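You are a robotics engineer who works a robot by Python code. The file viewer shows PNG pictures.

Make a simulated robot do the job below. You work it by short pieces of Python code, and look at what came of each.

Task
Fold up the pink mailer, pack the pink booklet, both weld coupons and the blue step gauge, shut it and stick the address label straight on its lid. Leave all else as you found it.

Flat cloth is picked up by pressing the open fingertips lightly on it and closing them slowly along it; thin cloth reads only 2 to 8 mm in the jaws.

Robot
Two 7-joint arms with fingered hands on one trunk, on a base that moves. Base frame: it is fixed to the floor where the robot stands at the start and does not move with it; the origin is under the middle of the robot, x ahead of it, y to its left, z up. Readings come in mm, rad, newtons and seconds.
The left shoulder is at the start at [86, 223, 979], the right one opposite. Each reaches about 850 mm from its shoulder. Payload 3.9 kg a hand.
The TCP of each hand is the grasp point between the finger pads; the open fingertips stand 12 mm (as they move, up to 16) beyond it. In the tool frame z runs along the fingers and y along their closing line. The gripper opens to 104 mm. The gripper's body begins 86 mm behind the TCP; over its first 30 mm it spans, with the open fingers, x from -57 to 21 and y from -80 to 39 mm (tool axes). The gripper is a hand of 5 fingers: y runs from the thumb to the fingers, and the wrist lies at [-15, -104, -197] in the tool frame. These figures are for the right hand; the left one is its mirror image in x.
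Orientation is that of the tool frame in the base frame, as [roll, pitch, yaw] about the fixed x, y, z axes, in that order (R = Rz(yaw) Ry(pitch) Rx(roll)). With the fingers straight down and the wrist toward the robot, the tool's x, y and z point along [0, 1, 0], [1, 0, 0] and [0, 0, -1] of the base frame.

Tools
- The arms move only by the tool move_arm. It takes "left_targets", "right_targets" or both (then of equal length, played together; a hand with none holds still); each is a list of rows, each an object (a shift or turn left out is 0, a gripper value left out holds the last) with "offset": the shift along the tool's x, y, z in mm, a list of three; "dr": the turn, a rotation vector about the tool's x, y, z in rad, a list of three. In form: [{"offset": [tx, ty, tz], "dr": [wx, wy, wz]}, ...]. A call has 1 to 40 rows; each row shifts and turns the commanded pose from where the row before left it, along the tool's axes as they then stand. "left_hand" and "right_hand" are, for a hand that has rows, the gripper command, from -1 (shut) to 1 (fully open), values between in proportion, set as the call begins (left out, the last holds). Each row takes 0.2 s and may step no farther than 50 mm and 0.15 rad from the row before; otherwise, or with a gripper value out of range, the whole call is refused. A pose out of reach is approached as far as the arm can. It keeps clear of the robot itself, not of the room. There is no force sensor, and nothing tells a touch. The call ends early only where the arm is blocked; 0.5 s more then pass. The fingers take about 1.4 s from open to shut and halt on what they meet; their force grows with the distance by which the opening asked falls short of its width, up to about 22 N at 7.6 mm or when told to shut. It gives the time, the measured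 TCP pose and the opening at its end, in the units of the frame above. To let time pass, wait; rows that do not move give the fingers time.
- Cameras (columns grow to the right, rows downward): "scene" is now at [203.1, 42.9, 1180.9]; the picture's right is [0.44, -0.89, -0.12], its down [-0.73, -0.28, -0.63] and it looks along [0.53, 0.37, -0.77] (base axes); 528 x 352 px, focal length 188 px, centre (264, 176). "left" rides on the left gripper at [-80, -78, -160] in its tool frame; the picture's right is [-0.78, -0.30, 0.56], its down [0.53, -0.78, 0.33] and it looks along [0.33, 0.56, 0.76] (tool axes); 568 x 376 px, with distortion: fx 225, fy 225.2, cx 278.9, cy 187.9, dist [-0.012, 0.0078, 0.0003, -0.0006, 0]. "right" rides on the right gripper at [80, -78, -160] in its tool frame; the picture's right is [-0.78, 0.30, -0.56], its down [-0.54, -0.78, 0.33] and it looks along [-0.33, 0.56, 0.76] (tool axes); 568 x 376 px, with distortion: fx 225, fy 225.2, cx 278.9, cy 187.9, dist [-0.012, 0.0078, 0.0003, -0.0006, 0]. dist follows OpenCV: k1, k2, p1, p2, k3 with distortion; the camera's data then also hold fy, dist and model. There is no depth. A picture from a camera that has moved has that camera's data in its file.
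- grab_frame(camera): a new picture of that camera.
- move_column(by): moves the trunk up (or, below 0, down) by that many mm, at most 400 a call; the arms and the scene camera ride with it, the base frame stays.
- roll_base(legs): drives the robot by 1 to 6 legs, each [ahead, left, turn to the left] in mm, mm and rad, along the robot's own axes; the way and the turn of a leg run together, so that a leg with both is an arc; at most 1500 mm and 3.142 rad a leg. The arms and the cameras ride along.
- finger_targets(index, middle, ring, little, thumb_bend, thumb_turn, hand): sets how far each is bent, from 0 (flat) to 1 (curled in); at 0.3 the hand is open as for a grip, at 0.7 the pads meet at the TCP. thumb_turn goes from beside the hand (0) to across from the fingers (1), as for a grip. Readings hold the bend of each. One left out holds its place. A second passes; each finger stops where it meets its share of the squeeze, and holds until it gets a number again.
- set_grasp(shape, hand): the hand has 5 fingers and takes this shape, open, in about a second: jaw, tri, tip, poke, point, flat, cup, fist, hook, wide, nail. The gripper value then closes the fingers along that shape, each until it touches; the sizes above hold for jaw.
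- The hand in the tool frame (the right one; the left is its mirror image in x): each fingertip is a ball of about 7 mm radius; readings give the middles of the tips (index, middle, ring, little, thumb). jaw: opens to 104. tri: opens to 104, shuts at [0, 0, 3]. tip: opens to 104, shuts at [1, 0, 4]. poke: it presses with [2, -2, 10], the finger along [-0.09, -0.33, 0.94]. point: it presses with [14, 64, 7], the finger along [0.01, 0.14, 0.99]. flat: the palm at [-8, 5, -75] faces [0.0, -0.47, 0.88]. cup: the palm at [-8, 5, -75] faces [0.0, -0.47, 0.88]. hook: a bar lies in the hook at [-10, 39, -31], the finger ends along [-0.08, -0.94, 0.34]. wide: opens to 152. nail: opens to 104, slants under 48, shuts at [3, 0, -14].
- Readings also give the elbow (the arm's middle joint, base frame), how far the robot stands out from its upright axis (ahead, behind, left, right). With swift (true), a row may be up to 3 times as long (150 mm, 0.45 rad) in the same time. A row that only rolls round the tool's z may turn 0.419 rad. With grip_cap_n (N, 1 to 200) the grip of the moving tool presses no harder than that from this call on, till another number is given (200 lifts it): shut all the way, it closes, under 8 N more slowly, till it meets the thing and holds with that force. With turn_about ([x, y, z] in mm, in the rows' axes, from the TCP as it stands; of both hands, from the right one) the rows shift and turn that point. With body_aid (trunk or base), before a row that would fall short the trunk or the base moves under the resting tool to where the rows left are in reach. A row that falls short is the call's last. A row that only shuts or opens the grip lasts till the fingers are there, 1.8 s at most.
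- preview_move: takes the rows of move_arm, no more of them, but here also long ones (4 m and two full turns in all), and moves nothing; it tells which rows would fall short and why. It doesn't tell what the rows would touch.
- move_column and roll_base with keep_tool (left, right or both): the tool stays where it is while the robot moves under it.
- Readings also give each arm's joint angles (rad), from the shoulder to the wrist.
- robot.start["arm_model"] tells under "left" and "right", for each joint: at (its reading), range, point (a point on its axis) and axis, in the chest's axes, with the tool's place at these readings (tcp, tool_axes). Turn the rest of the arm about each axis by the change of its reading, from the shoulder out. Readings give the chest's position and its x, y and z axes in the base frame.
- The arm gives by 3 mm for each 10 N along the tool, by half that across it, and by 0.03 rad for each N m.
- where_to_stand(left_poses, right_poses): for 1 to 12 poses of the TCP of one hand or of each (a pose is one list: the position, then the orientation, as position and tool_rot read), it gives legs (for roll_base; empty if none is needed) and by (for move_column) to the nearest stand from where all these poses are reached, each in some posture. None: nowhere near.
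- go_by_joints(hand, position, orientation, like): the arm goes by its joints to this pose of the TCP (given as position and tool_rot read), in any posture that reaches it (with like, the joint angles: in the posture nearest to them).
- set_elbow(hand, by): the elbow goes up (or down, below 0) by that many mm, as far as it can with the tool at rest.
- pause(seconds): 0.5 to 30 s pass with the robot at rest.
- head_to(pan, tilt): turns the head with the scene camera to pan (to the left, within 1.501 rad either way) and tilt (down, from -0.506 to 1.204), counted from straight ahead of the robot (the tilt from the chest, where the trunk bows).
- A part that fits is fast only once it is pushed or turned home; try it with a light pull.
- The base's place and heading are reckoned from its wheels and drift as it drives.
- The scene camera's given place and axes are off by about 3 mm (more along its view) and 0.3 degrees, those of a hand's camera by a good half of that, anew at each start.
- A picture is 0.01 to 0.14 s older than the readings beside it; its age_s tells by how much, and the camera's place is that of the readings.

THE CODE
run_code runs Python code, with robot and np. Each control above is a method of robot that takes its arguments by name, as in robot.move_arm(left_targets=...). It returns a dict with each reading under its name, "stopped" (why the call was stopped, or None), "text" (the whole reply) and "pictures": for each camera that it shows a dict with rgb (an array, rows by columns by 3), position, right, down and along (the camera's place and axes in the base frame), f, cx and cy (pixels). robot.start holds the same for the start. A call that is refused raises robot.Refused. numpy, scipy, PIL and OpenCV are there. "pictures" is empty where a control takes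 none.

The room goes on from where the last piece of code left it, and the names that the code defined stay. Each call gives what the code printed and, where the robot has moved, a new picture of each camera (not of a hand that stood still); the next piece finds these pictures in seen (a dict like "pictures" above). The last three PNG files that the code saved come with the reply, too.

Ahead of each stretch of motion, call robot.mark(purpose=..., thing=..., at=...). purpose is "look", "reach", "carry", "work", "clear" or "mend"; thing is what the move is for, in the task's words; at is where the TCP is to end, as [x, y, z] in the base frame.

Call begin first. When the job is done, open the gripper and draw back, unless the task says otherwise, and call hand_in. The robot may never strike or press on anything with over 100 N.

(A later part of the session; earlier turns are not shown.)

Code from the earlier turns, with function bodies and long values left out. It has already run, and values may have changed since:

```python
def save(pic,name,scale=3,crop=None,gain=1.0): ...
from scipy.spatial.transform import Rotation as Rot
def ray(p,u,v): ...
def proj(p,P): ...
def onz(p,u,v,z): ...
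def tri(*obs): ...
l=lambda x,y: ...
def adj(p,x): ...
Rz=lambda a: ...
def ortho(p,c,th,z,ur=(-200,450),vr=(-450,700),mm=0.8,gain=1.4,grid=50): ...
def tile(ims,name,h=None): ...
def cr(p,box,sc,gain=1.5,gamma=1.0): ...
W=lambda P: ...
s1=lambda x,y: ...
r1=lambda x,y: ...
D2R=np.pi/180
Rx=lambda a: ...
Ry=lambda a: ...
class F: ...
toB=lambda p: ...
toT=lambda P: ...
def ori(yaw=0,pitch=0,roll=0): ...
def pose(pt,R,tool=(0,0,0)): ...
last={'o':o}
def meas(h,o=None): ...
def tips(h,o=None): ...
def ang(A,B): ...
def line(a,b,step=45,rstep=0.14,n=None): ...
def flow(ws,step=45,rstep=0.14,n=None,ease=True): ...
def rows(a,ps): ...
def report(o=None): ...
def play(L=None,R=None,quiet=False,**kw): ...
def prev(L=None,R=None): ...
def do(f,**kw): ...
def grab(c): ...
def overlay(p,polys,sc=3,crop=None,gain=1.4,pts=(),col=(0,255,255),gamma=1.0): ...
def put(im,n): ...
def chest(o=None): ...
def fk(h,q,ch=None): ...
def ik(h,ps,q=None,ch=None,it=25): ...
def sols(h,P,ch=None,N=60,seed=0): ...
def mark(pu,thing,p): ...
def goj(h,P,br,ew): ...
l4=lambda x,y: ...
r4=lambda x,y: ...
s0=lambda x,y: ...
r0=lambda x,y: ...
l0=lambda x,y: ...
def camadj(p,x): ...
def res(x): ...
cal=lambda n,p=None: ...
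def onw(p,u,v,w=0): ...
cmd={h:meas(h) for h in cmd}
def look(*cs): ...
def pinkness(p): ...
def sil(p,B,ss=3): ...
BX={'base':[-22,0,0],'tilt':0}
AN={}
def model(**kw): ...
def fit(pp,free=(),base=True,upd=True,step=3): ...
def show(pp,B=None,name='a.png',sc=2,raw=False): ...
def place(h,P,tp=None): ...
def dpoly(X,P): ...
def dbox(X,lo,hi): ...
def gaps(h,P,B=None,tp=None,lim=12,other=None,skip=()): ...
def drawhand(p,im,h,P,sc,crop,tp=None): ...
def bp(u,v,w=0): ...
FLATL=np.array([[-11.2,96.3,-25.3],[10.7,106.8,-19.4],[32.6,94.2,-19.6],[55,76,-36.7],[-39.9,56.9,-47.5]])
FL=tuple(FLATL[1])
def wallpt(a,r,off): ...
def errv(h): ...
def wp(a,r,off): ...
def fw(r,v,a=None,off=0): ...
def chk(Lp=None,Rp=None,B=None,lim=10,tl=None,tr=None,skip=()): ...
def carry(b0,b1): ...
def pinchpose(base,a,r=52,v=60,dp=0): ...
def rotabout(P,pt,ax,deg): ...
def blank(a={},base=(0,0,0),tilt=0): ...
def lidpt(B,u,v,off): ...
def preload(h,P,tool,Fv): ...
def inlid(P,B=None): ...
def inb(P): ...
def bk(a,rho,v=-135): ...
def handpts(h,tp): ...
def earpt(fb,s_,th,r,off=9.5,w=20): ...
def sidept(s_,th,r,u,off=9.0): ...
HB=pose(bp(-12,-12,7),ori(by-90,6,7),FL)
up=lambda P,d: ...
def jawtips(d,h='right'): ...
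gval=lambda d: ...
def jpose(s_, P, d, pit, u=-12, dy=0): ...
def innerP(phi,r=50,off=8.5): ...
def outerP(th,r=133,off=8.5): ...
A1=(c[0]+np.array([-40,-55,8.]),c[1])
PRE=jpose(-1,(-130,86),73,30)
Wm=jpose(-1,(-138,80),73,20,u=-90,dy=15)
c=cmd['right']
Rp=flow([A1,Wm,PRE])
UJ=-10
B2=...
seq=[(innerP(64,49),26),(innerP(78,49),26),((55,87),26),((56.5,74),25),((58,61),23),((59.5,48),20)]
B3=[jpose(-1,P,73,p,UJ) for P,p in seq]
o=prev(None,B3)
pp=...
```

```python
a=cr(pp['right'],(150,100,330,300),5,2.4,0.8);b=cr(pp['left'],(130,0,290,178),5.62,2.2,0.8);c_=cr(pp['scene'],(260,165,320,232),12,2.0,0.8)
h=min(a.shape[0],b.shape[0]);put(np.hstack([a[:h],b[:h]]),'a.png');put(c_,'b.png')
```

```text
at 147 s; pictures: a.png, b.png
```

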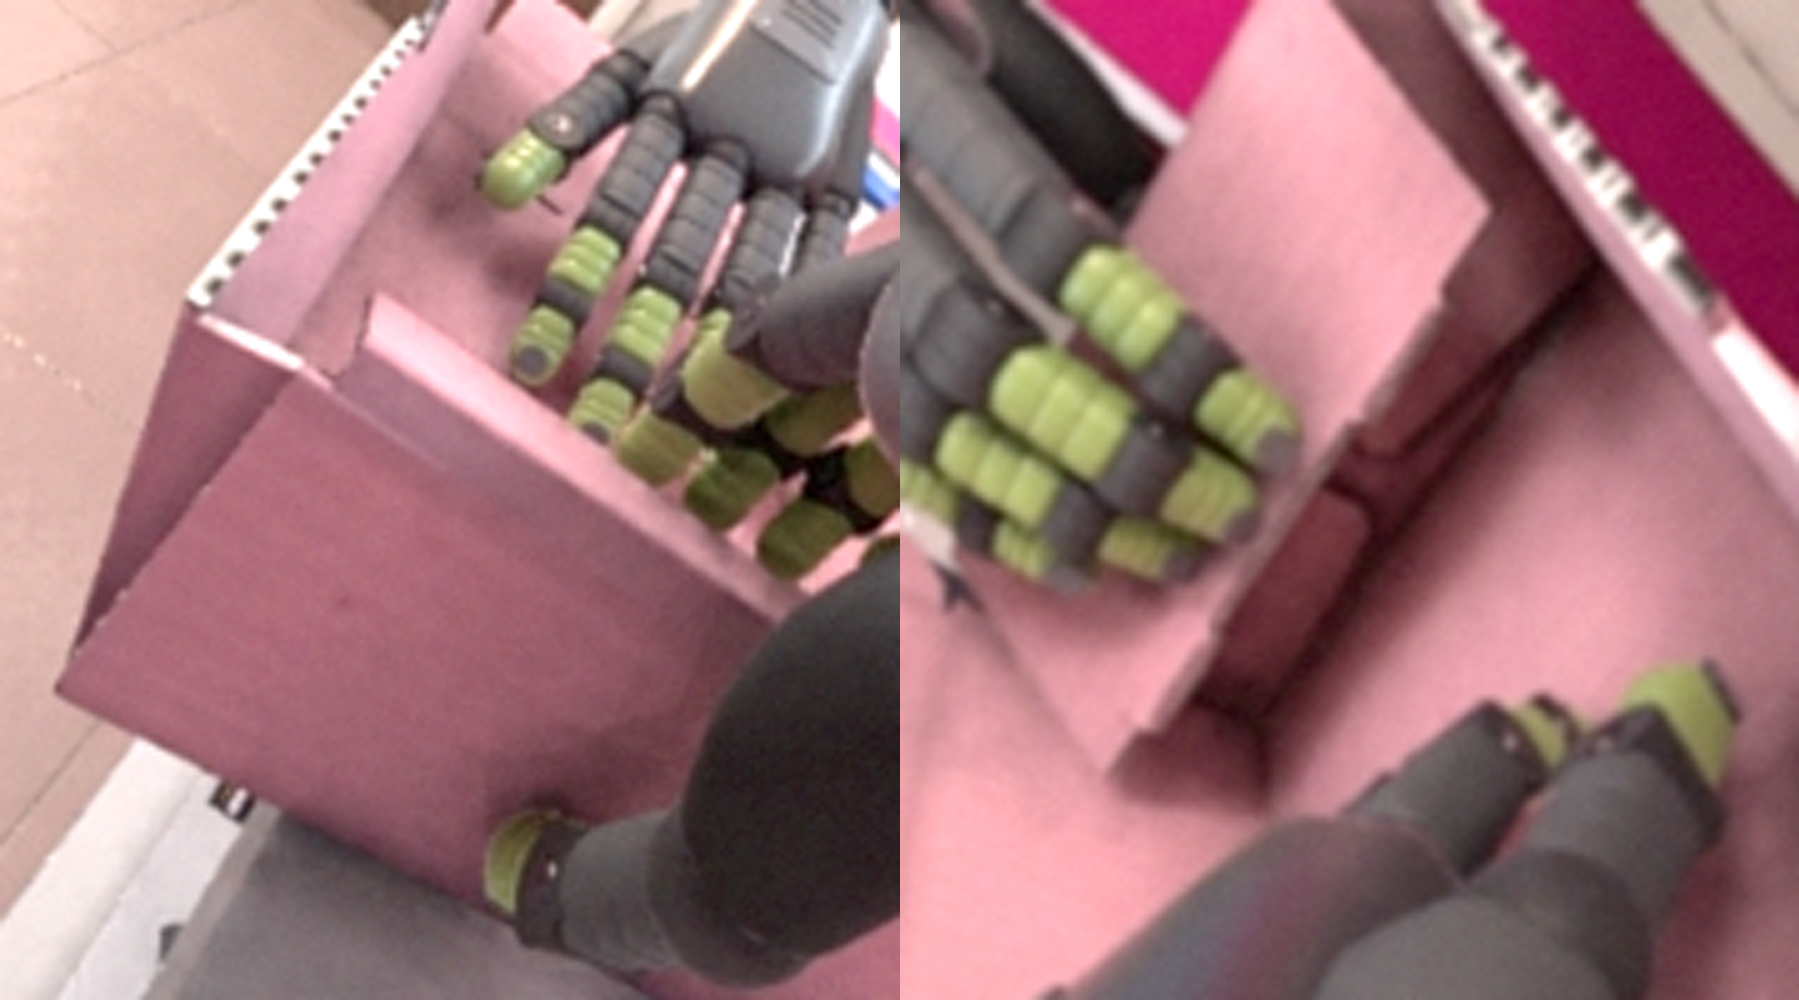

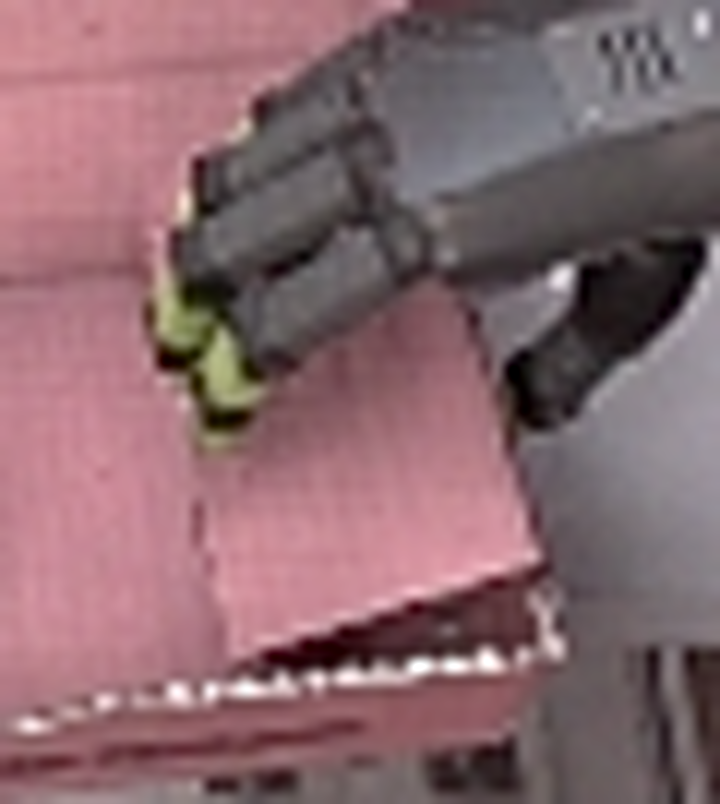

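```python
def jposeT(s_,T,d,pit,u=-10):
    return pose(bp(u,s_*(120-T[0]),T[1]),ori(BX['base'][2]-s_*90,pit),(0,-d/2,4))
B4=[jposeT(-1,(-10,22),58,16),jposeT(-1,(-10,21),45,12),jposeT(-1,(-10,21),45,10)]
chk(None,B4[-1:],model(oR=90,iR=157),5,tr=jawtips(45))
o=prev(None,B4)
if 'short' not in o['text']:
    mark('work','pink mailer: right inner panel',B4[-1])
    play(None,B4,right_hand=gval(43),grip_cap_n=14);print(last['o']['right_bend']);print(inb(tips('right')).round(1))
    AN.update(oR=90,iR=157);pp=look();fit(pp,free=['oR','f']);show(pp)
    a=cr(pp['right'],(150,100,330,300),5,2.4,0.8);b=cr(pp['left'],(130,0,290,178),5.62,2.2,0.8);h=min(a.shape[0],b.shape[0]);put(np.hstack([a[:h],b[:h]]),'b.png')
```

```text
0 ['R:oR-t2 3', 'R:iR-m3 -1']
every row is in reach
right fingertips at the last pose, as now bent (base frame): [[388.0, 44.0, 913.0], [402.0, 53.0, 913.0], [419.0, 57.0, 916.0], [433.0, 63.0, 928.0], [429.0, -20.0, 900.0]]
left tcp [-147.7  134.8  -27.1] err [ -1.2 -11.4  14. ] rot err 0.092 w 96.3 elbow [-333.3  497.3  222.5] q [1.079, 1.025, -1.466, 2.016, 1.543, -0.707, -0.737]
right tcp [-129.5  -84.6   43.1] err [-1.6  5.1 14.3] rot err 0.055 w 60.2 elbow [-276.4 -457.4  293.3] q [1.531, 0.869, -1.82, 1.826, 2.278, -0.74, -1.194]
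t 147.6 stopped None ["right joints allow a turn about the tool's z of: [0.349, -2.618]"]
[0.42, 0.41, 0.44, 0.51, 0.5, 1.0]
[[ -17.7  -60.3   50.3]
 [  -0.4  -58.5   51.1]
 [  17.1  -63.5   52.9]
 [  31.8  -72.6   63.9]
 [ -10.8 -132.    33.1]]
base [-131.    18.4    6.9] tilt 0.1 {'f': 78.8, 'fl': 0.0, 'b': 86.2, 'lid': -0.6, 'ebR': 91.0, 'efR': 91.0, 'oR': 92.4, 'iR': 157.0}
at 148 s; pictures: scene, right, a.png, b.png
```

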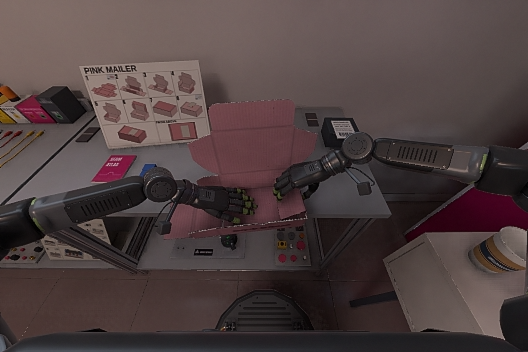

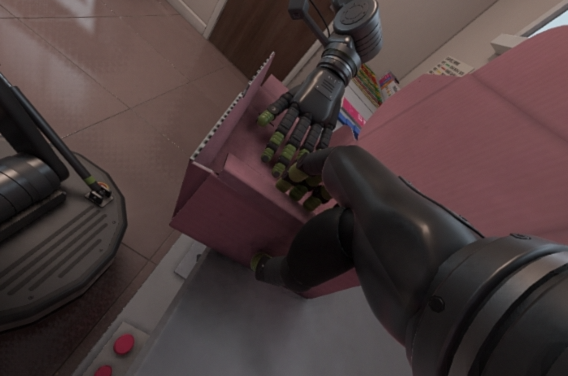

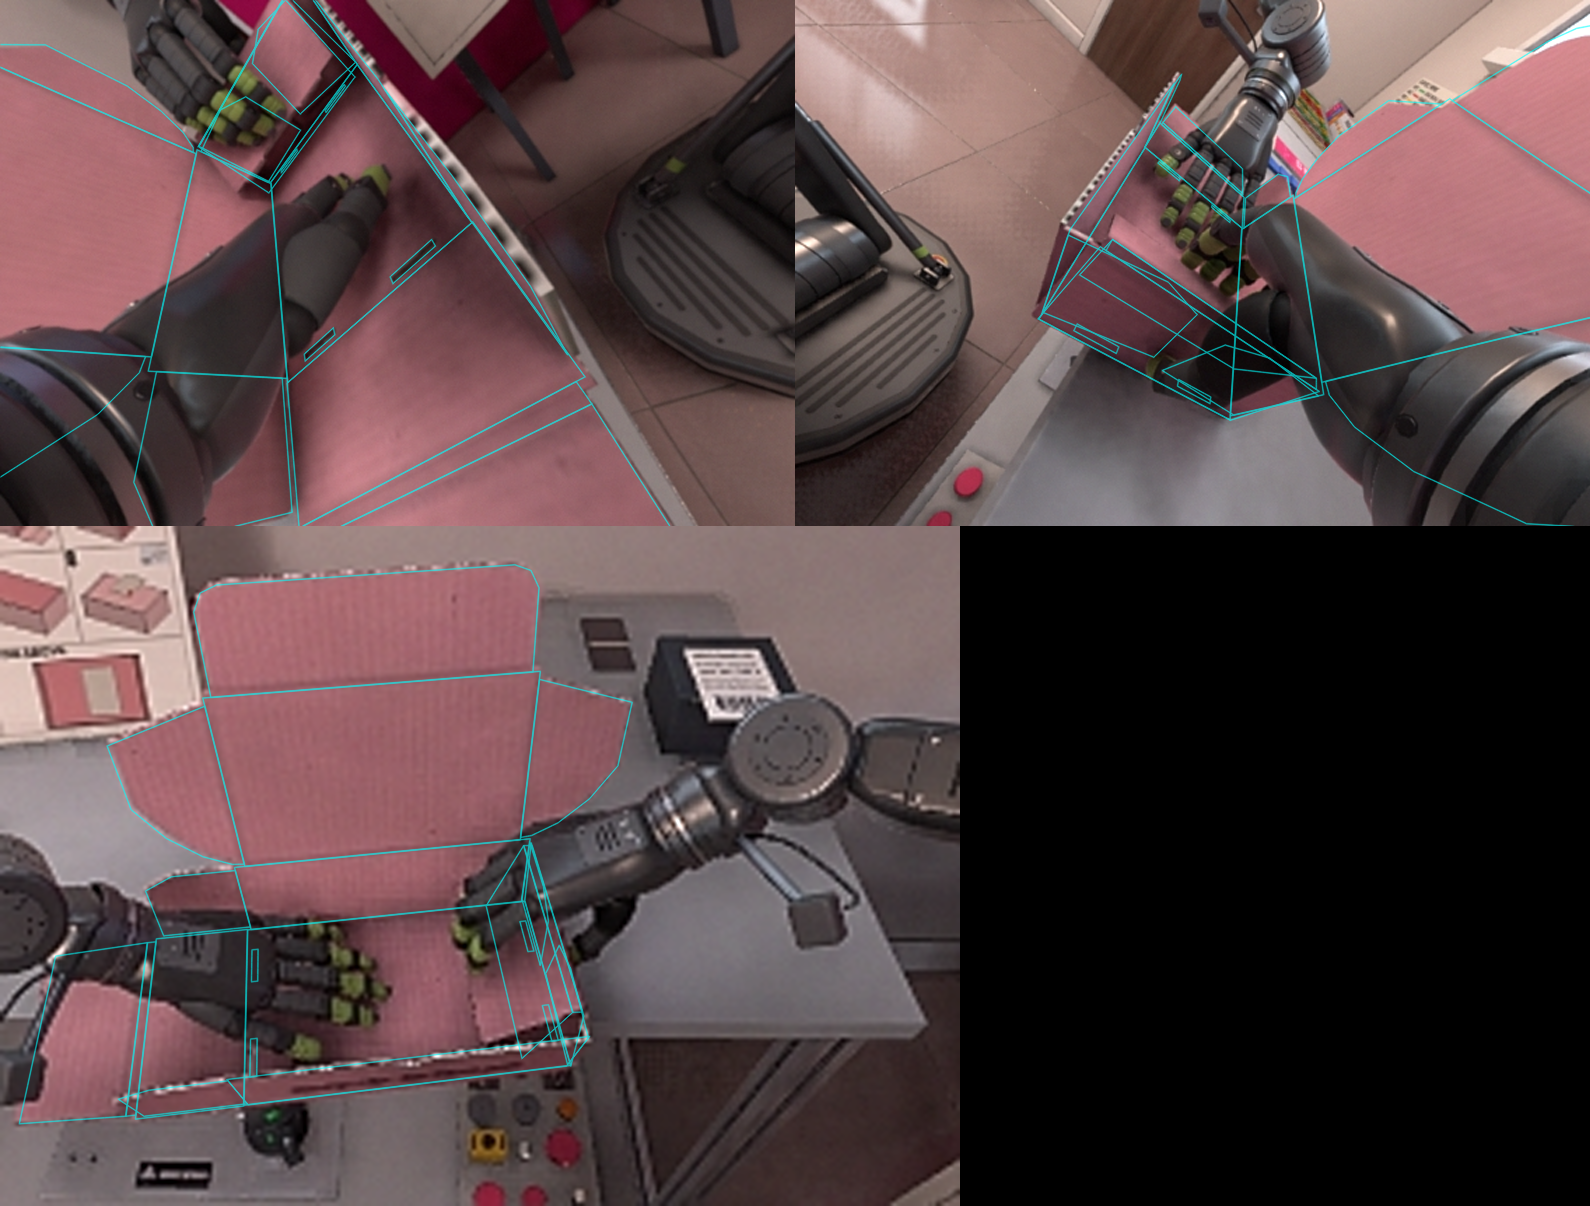

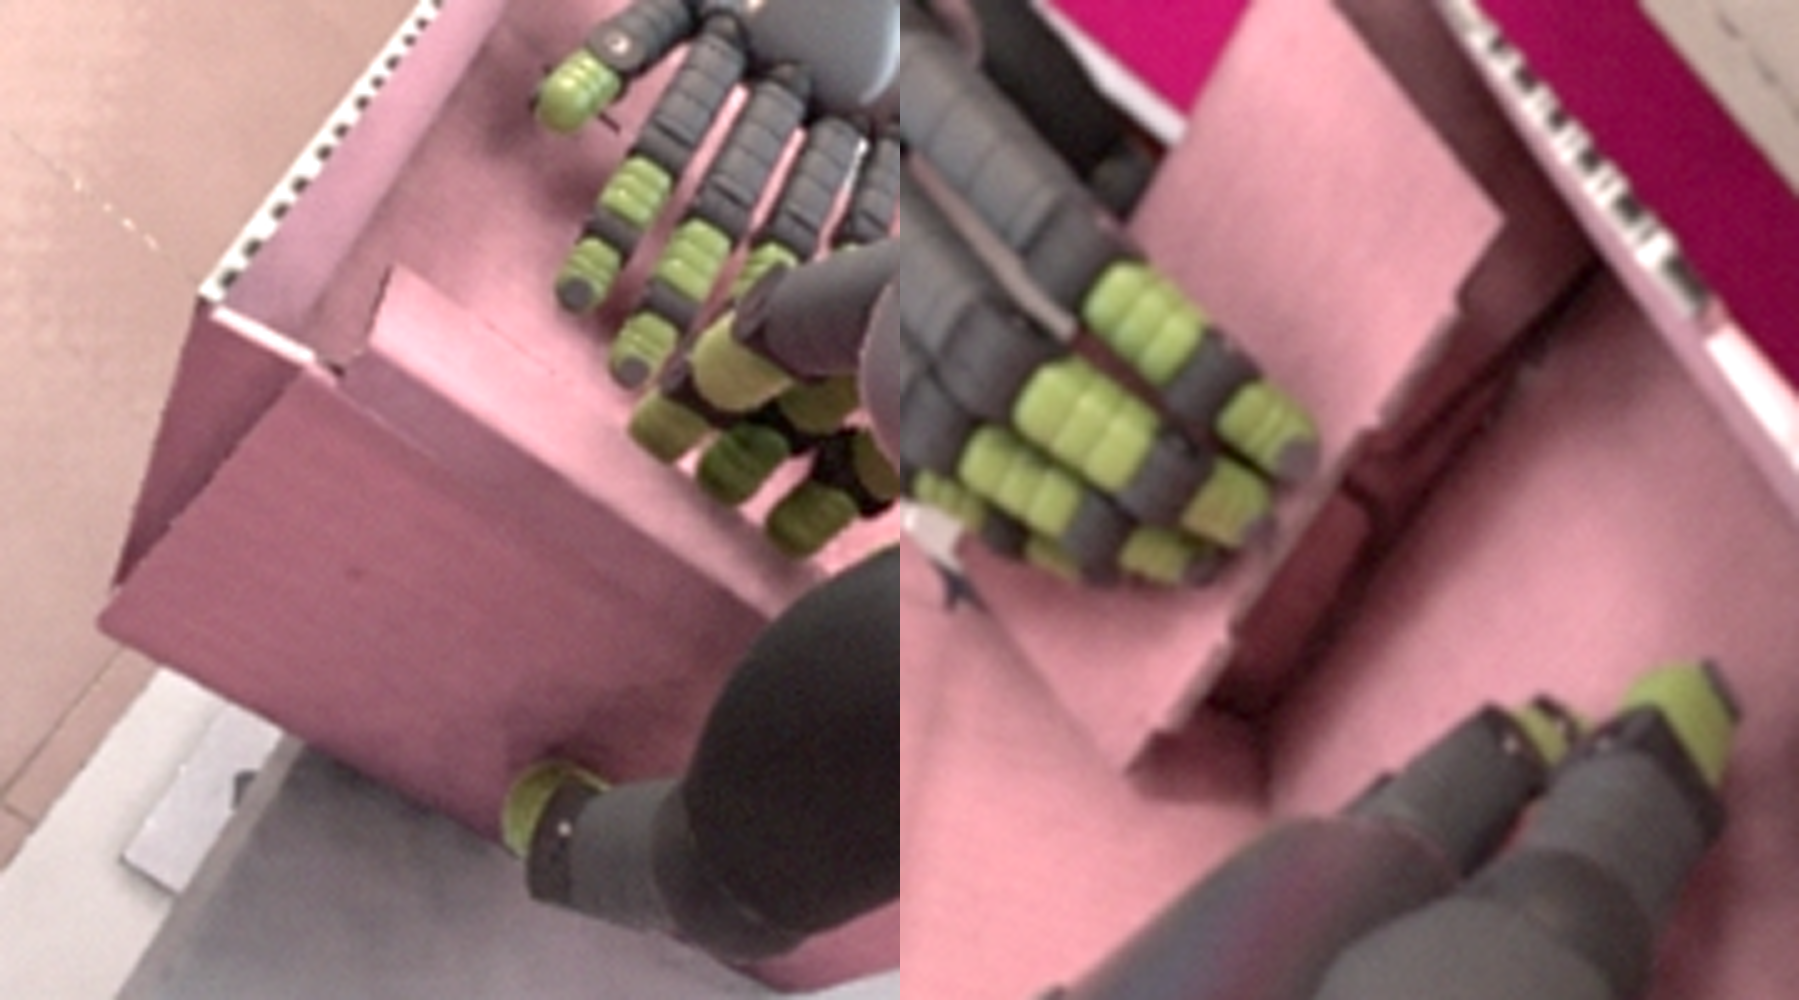

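```python
def rayb(p,uv):
    a=inb(onw(p,uv[0],uv[1],0));c=inb(toT(p['position']));d=a-c
    b=inb(onw(p,uv[0],uv[1],50));d=b-a;d/=np.linalg.norm(d)
    if d@(a-c)<0 and (F.R.T@np.array(p['along']))@(Rz(BX['base'][2]*D2R)@d)<0: d=-d
    return c,d
def onu(p,uv,u,ax=0):
    c,d=rayb(p,uv);return c+d*(u-c[ax])/d[ax]
for n,uv,u in[('inner tip',(228.4,152.6),-71),('sp/in',(224.4,169),-75),('o/sp',(217,175.6),-75),('o top',(212,173.6),-78),('o bot',(170,225),-78)]:
    print(n,onu(pp['right'],uv,u).round(1),rayb(pp['right'],uv)[1].round(2),rayb(pp['right'],uv)[0].round(0))
print('front top corner',onu(pp['right'],(190.6,159.6),-117,1).round(1),'bottom',onu(pp['right'],(173,217),-117,1).round(1))
print('L inner front',onu(pp['left'],(236.8,38.8),-71).round(1),rayb(pp['left'],(236.8,38.8)),'back',onu(pp['left'],(170.6,137.9),71).round(1))
print('L front ear corner',onu(pp['left'],(213,82),-117,1).round(1),'back ear',onu(pp['left'],(213.5,91),-117,1).round(1))
AN.update(iR=128);B=model();a=overlay(pp['right'],B,6,(150,110,300,260),2.4,gamma=0.8);b=overlay(pp['left'],B,5.06,(130,0,290,178),2.2,gamma=0.8);h=min(a.shape[0],b.shape[0]);put(np.hstack([a[:h],b[:h]]),'b.png')
```

```text
inner tip [-71.  -11.7   6.5] [ 0.1  0.8 -0.7] [ -93. -215.  180.]
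sp/in [-75.  -95.9  63.6] [ 0.1  0.7 -0.7] [ -93. -215.  180.]
o/sp [-75.  -90.   47.3] [ 0.1  0.7 -0.7] [ -93. -215.  180.]
o top [-78.  -82.3  37.7] [ 0.1  0.7 -0.7] [ -93. -215.  180.]
o bot [-78.  -90.2 -55.2] [ 0.1  0.5 -0.9] [ -93. -215.  180.]
front top corner [ -96.5 -117.    74.9] bottom [ -83.5 -117.     8.8]
L inner front [-71.  -88.9  32.1] (array([-97. , 215.7, 115.7]), array([ 0.1, -1. , -0.3])) back [ 71.  -58.2  39. ]
L front ear corner [  -5.4 -117.    18.2] back ear [   4.8 -117.    10.8]
at 148 s; pictures: b.png
```

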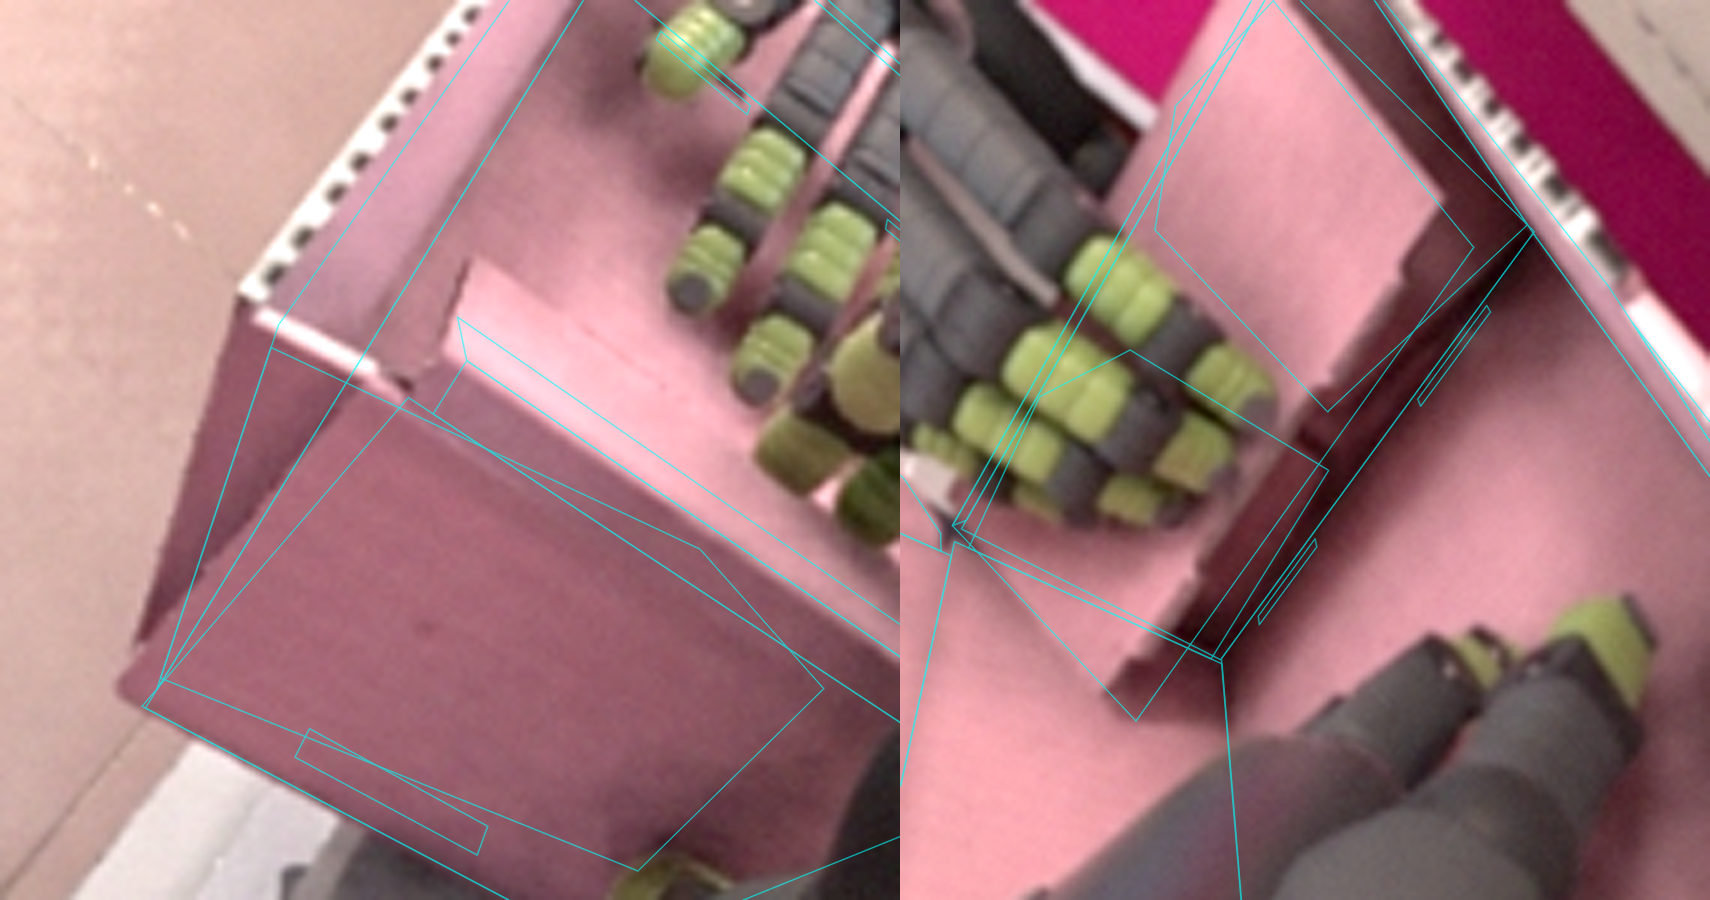

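```python
def wrench(h):
    m=meas(h);c=cmd[h];wt=np.array([-15 if h=='right' else 15,-104,-197.])
    d=(m[0]+m[1]@wt)-(c[0]+c[1]@wt);rv=Rot.from_matrix(m[1]@c[1].T).as_rotvec();Rb=Rz(BX['base'][2]*D2R)
    return 'wrist shift',(d@Rb).round(1),'moment Nm',(rv@Rb/0.03).round(2),'wrist',inb(m[0]+m[1]@wt).round(0),'tcp shift',((m[0]-c[0])@Rb).round(1)
print(wrench('right'));print(wrench('left'))
X,r,N=place('right',meas('right'));Xb=inb(X)
for n in sorted(set(N)):
    k=N==n;print(n,Xb[k][0].round(0),Xb[k][-1].round(0),r[k][[0,-1]].round(0))
put(cr(pp['right'],(180,140,340,320),6,2.6,0.7),'a.png');put(cr(pp['scene'],(260,165,340,235),12,2.0,0.8),'b.png')
```

```text
('wrist shift', array([-3.9, -3.7,  7.2]), 'moment Nm', array([ 1.7, -0.6,  0.1]), 'wrist', array([   1., -248.,  212.]), 'tcp shift', array([-1. ,  5.3, 14.3]))
('wrist shift', array([-4.8,  6.4,  3.7]), 'moment Nm', array([-3. , -0.4, -0.1]), 'wrist', array([ -5., 238., 161.]), 'tcp shift', array([ -2.6, -11.2,  14. ]))
cam [ -23. -214.  192.] [ -95. -222.  186.] [10. 22.]
i1 [-21. -99. 134.] [-19. -72. 104.] [10. 10.]
i2 [-19. -72. 104.] [-18. -61.  72.] [9. 8.]
i3 [-18. -61.  72.] [-18. -60.  50.] [8. 7.]
l1 [  34. -107.  138.] [ 33. -88. 109.] [10. 10.]
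l2 [ 33. -88. 109.] [ 32. -77.  82.] [9. 8.]
l3 [ 32. -77.  82.] [ 32. -72.  64.] [8. 7.]
m1 [ -2. -93. 132.] [ -1. -58. 107.] [10. 10.]
m2 [ -1. -58. 107.] [ -1. -52.  75.] [9. 8.]
m3 [ -1. -52.  75.] [ -0. -58.  51.] [8. 7.]
palm [-21. -99. 134.] [  19. -173.  171.] [13. 18.]
r1 [ 17. -97. 132.] [ 17. -65. 106.] [10. 10.]
r2 [ 17. -65. 106.] [ 17. -59.  75.] [9. 8.]
r3 [ 17. -59.  75.] [ 17. -63.  53.] [8. 7.]
t1 [ -18. -168.  156.] [ -23. -159.   99.] [19. 15.]
t2 [ -23. -159.   99.] [ -11. -131.   33.] [11.  8.]
wrist [   2. -185.  178.] [   1. -248.  212.] [34. 47.]
at 148 s; pictures: a.png, b.png
```

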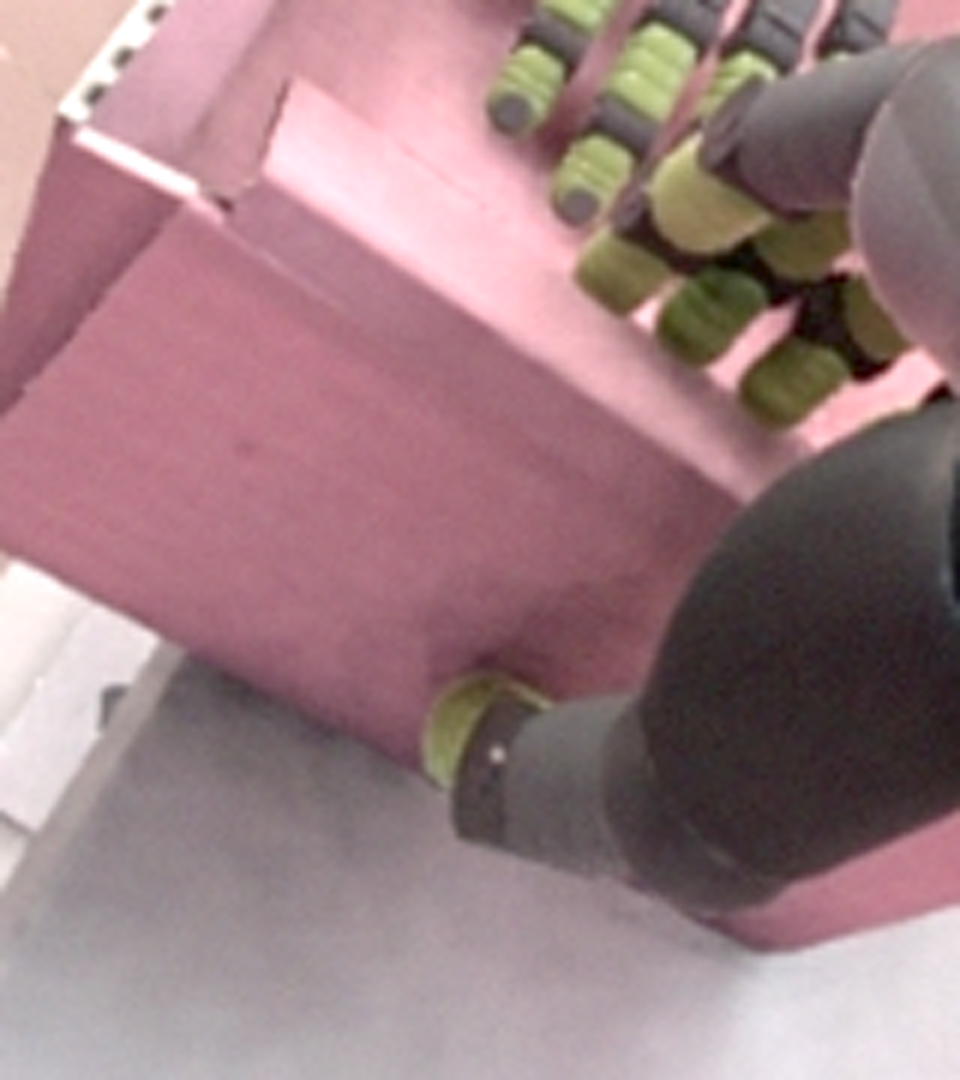

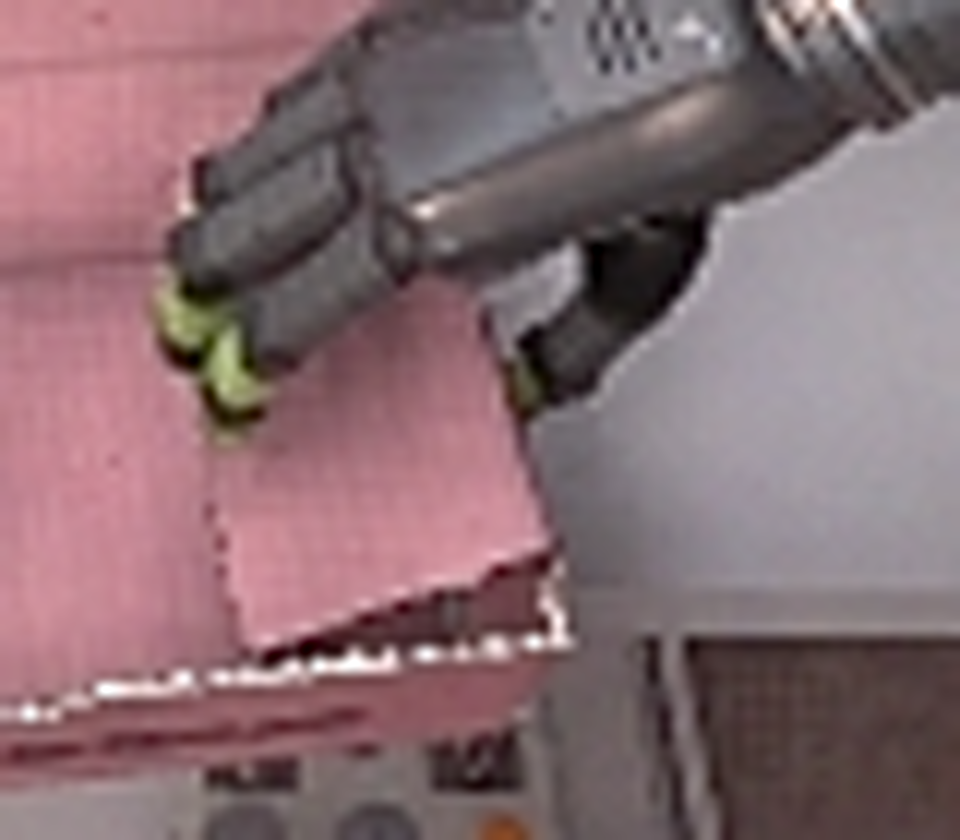

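```python
PTR=np.array([[13.0,61.9,0.0],[-8.5,-6.7,-57.3],[-25.5,-9.7,-62.7],[-37.4,-10.2,-66.6],[17.8,31.8,-27.4]]);PTL=PTR*[-1,1,1];PL=tuple(PTL[0])
def fpt(a,v,r=62,off=9):
    a*=D2R;return bp(-77.5-r*np.cos(a)-off*np.sin(a),v,r*np.sin(a)-off*np.cos(a))
oth=place('right',meas('right'))
for v in(-60,-35):
  for yaw,pit,rol in[(-45,15,0),(-55,15,10),(-65,15,15),(-75,15,20),(-55,30,15),(-65,30,25),(-45,35,15),(-80,5,20)]:
    out=[]
    for a in(76,91):
        P=pose(fpt(a,v),ori(yaw,pit,rol),PL);q,e,_=ik('left',line(meas('left'),P))[-1]
        X,r,N=place('left',P,PTL);k=np.array([n!='i3' for n in N]);B=model(f=a)
        g=min(((dpoly(X[k],B[n])-r[k]).min(),n,N[k][(dpoly(X[k],B[n])-r[k]).argmin()]) for n in('f','efL'))
        out.append((q.round(1).tolist() if a==76 else q[3].round(1),round(e),round(g[0]),str(g[2])))
    print(v,yaw,pit,rol,out)
```

```text
-60 -45 15 0 [([0.6, 0.6, -1.2, 2.5, 0.2, -1.4, 0.8], 26, 4, 'i2'), (np.float64(2.5), 14, 8, 'i2')]
-60 -55 15 10 [([0.7, 0.6, -1.2, 2.5, 0.2, -1.3, 0.6], 21, 4, 'i2'), (np.float64(2.5), 9, 8, 'i2')]
-60 -65 15 15 [([0.7, 0.7, -1.3, 2.5, 0.4, -1.2, 0.4], 8, 4, 'i2'), (np.float64(2.5), 0, 8, 'i2')]
-60 -75 15 20 [([0.8, 0.8, -1.3, 2.5, 0.5, -1.0, 0.2], 0, 3, 'i2'), (np.float64(2.4), 0, 7, 'i2')]
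-60 -55 30 15 [([0.2, 0.7, -1.1, 2.5, -0.0, -0.9, 0.3], 2, 3, 'r2'), (np.float64(2.5), 0, 7, 'r2')]
-60 -65 30 25 [([0.4, 0.8, -1.1, 2.5, 0.1, -0.7, 0.1], 0, 4, 'm2'), (np.float64(2.5), 0, 8, 'm2')]
-60 -45 35 15 [([-0.0, 0.6, -1.0, 2.5, -0.4, -0.8, 0.4], 0, 5, 'r1'), (np.float64(2.5), 0, 9, 'r1')]
-60 -80 5 20 [([1.0, 0.7, -1.4, 2.5, 0.7, -1.2, 0.2], 0, 3, 'i2'), (np.float64(2.4), 0, 7, 'i2')]
-35 -45 15 0 [([0.6, 0.7, -1.2, 2.5, 0.2, -1.3, 0.8], 48, 4, 'i2'), (np.float64(2.5), 34, 8, 'i2')]
-35 -55 15 10 [([0.6, 0.8, -1.2, 2.5, 0.3, -1.3, 0.6], 42, 4, 'i2'), (np.float64(2.5), 27, 8, 'i2')]
-35 -65 15 15 [([0.7, 0.8, -1.2, 2.5, 0.4, -1.1, 0.4], 25, 4, 'i2'), (np.float64(2.5), 9, 8, 'i2')]
-35 -75 15 20 [([0.8, 0.9, -1.3, 2.5, 0.5, -0.9, 0.2], 1, 3, 'i2'), (np.float64(2.5), 0, 7, 'i2')]
-35 -55 30 15 [([0.2, 0.8, -1.0, 2.5, -0.0, -0.8, 0.4], 17, 3, 'r2'), (np.float64(2.5), 6, 7, 'r2')]
-35 -65 30 25 [([0.3, 0.9, -1.0, 2.5, 0.1, -0.6, 0.1], 0, 4, 'm2'), (np.float64(2.5), 0, 8, 'm2')]
-35 -45 35 15 [([-0.1, 0.7, -0.9, 2.5, -0.4, -0.8, 0.4], 13, 5, 'r1'), (np.float64(2.5), 6, 9, 'r1')]
-35 -80 5 20 [([1.0, 0.8, -1.3, 2.5, 0.7, -1.1, 0.2], 0, 3, 'i2'), (np.float64(2.5), 0, 7, 'i2')]
at 148 s; pictures: none, as the robot has not moved
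```

```python
AN.update(f=77,iR=123,oR=93)
OW=ori(-80,12,18)
U1=pose(bp(-5,12,22),HB[1],FL);U2=pose(bp(-40,20,135),ori(-82,8,10),FL)
Lup=line(cmd['left'],U1,n=2)+flow([U1,up(U1,45),U2],step=45)
chk(Lup[2:],None,model(),8,tl=FLATL)
S0=pose(fpt(77,-45,95,24),OW,PL);S1=pose(fpt(77,-45,62,16),OW,PL)
Lin=flow([U2,S0,S1],step=35)
Lpush=[pose(fpt(a,-45,62,8.5),OW,PL) for a in(79,85,91)]
print('in');chk(Lin,None,model(),10,tl=PTL);print('push');chk(Lpush,None,[model(f=a) for a in(79,85,91)],12,tl=PTL)
o=prev(Lup+Lin+Lpush,None)
```

```text
in
6 ['L:f-i2 9']
push
0 ['L:f-i3 1']
1 ['L:f-i3 1']
2 ['L:f-i3 1']
left hand would fall short: row 10, 11, 12 (row 10: joint 4 at its end (1 is at the shoulder); short by 29.0 mm and 0.035 rad; another posture of the arm reaches the last pose; with body_aid the robot looks for a place from which the rows are in reach)
left fingertips at the last pose, as now bent (base frame): [[323.0, 2.0, 975.0], [348.0, 5.0, 980.0], [360.0, 24.0, 989.0], [364.0, 55.0, 1002.0], [272.0, 25.0, 980.0]]
at 150 s; pictures: scene, left
```

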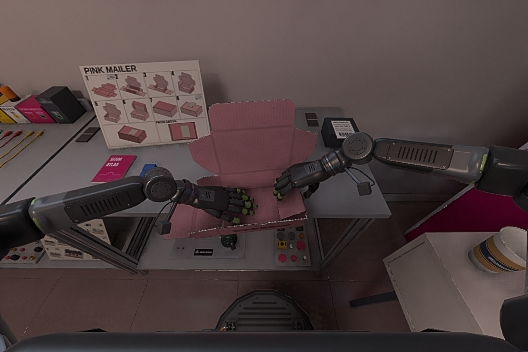

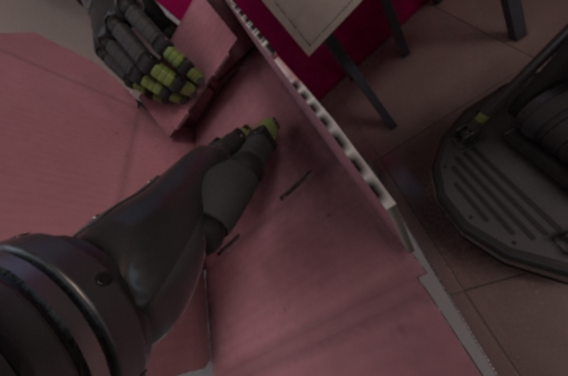

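```python
o=robot.grab_frame(camera='right');print([k for k in o if k!='pictures']);print(o['text'][:900])
if 'right_position' in o: last['o']=o;report();print(o['right_bend'],inb(tips('right')).round(1));print(wrench('right'))
pp=look();AN.update(iR=145);show(pp)
a=cr(pp['right'],(150,100,330,300),5,2.4,0.8);b=cr(pp['left'],(130,0,290,178),5.62,2.2,0.8);h=min(a.shape[0],b.shape[0]);put(np.hstack([a[:h],b[:h]]),'b.png')
```

```text
['stopped', 'text', 'taken']
taken
at 152 s; pictures: a.png, b.png
```

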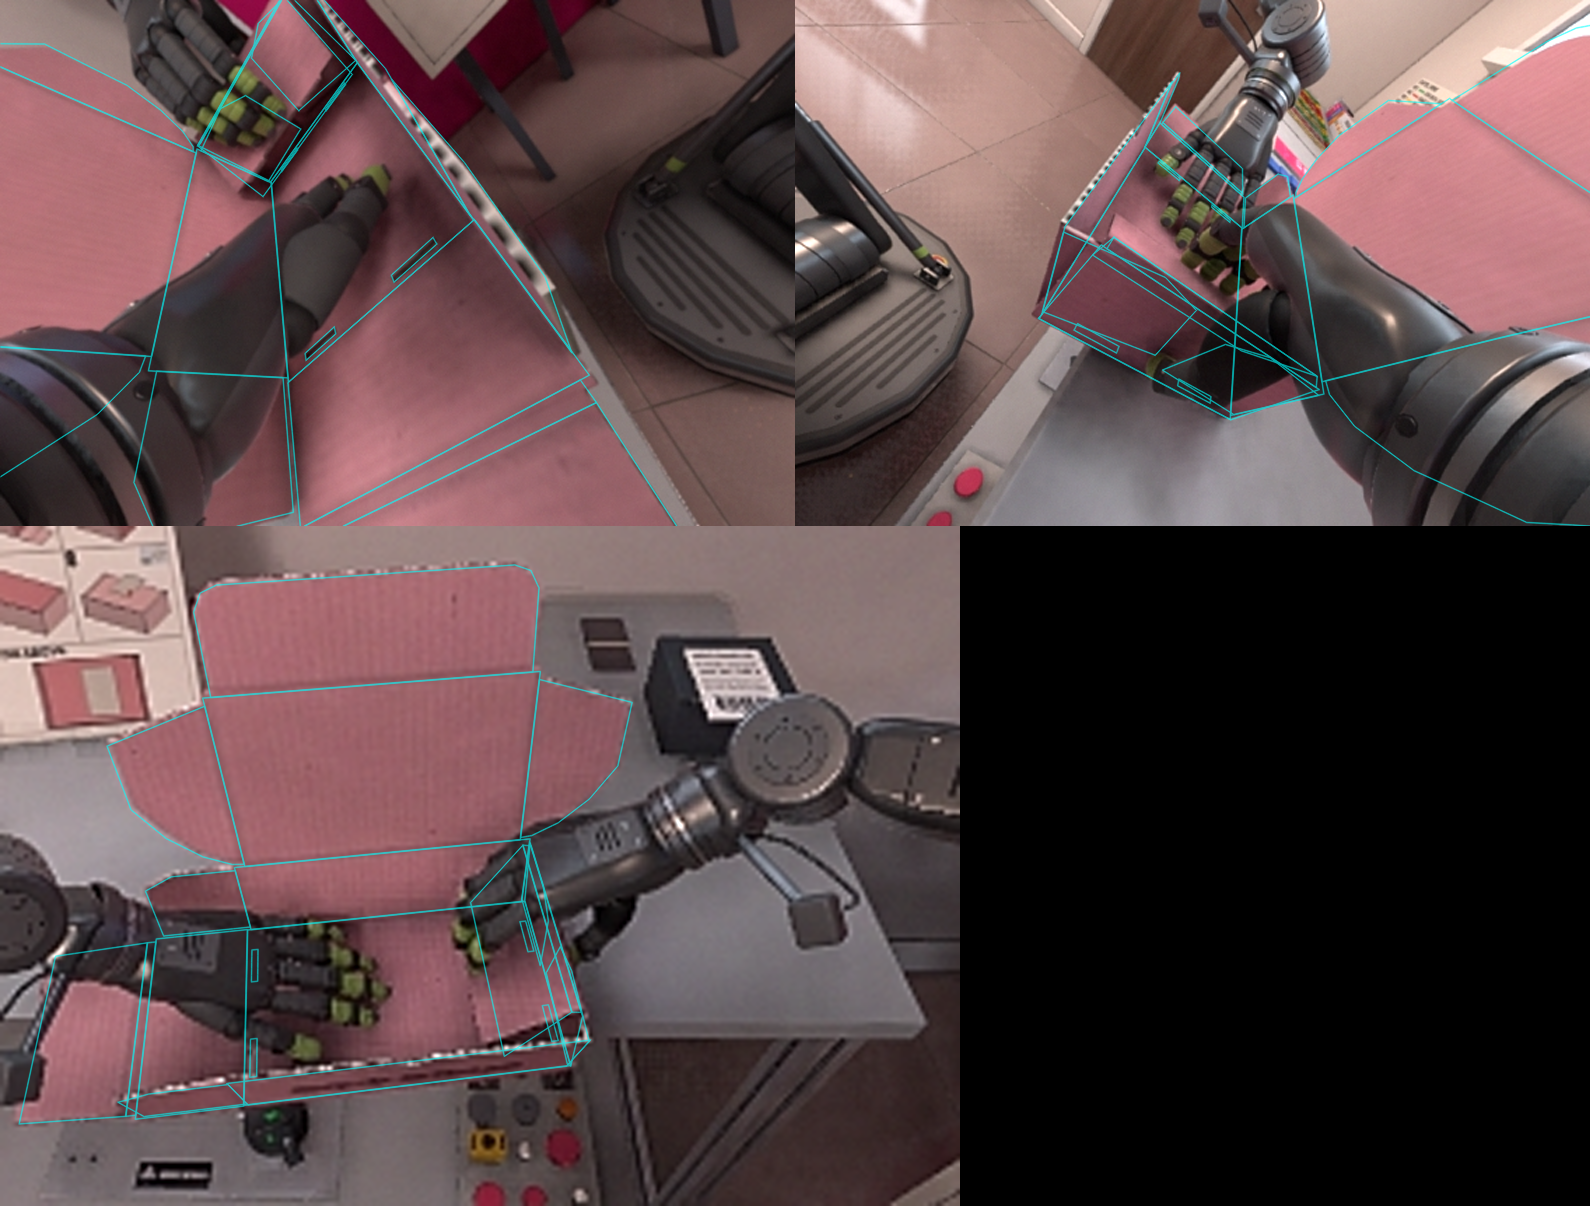

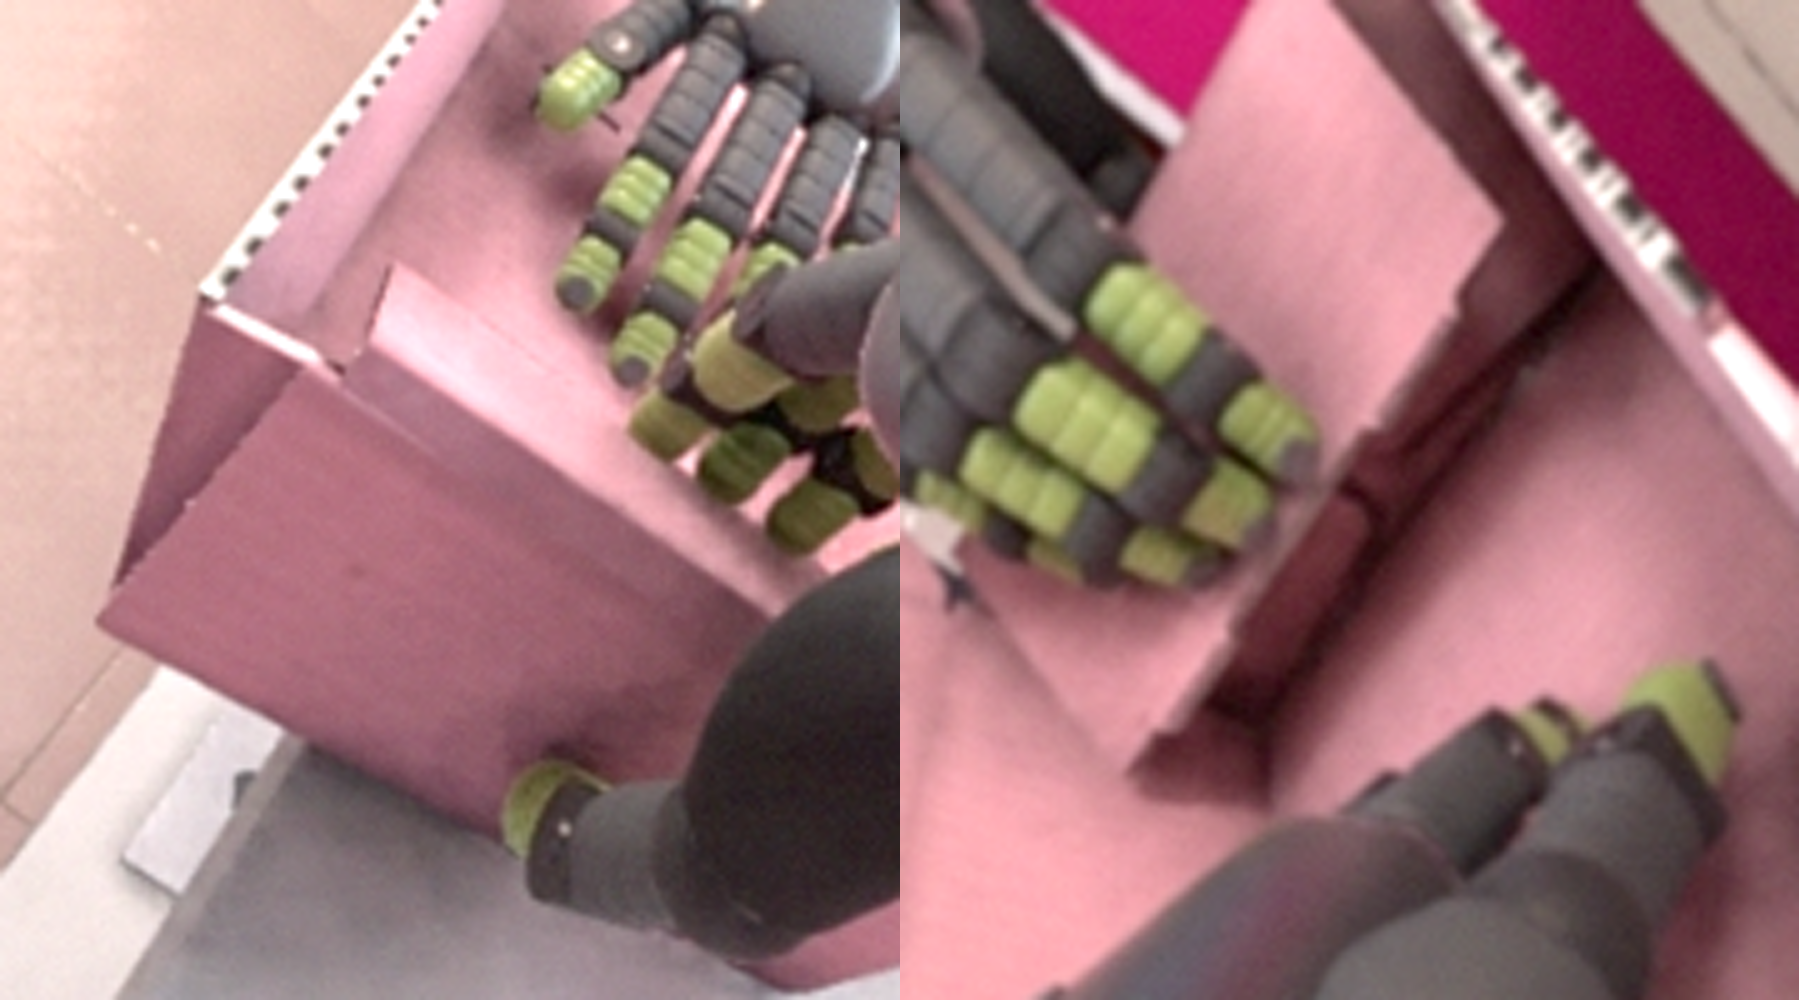

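```python
AN.update(iR=123)
OW=ori(-90,14,16)
U2=pose(bp(-40,10,128),ori(-88,10,10),FL)
Lup=line(cmd['left'],U1,n=2)+flow([U1,up(U1,45),U2],step=45)
S0=pose(fpt(77,-52,92,16),ori(-94,16,14),PL);S1=pose(fpt(77,-52,63,14),OW,PL)
Lin=flow([U2,S0,S1],step=30)
Lpush=[pose(fpt(a,-52,63,8.5),OW,PL) for a in(79,85,91)]
chk(Lup[2:],None,model(),8,tl=FLATL);print('in');chk(Lin,None,model(),10,tl=PTL);print('push');chk(Lpush,None,[model(f=a) for a in(79,85,91)],12,tl=PTL)
o=prev(Lup+Lin+Lpush,None)
```

```text
in
5 ['L:f-t2 5']
6 ['L:f-t2 -0']
push
0 ['L:f-t2 -5']
1 ['L:f-t2 -4']
2 ['L:f-t2 -2']
every row is in reach
left fingertips at the last pose, as now bent (base frame): [[321.0, -2.0, 977.0], [346.0, -4.0, 982.0], [362.0, 12.0, 990.0], [371.0, 42.0, 1002.0], [276.0, 28.0, 982.0]]
at 154 s; pictures: scene, left
```

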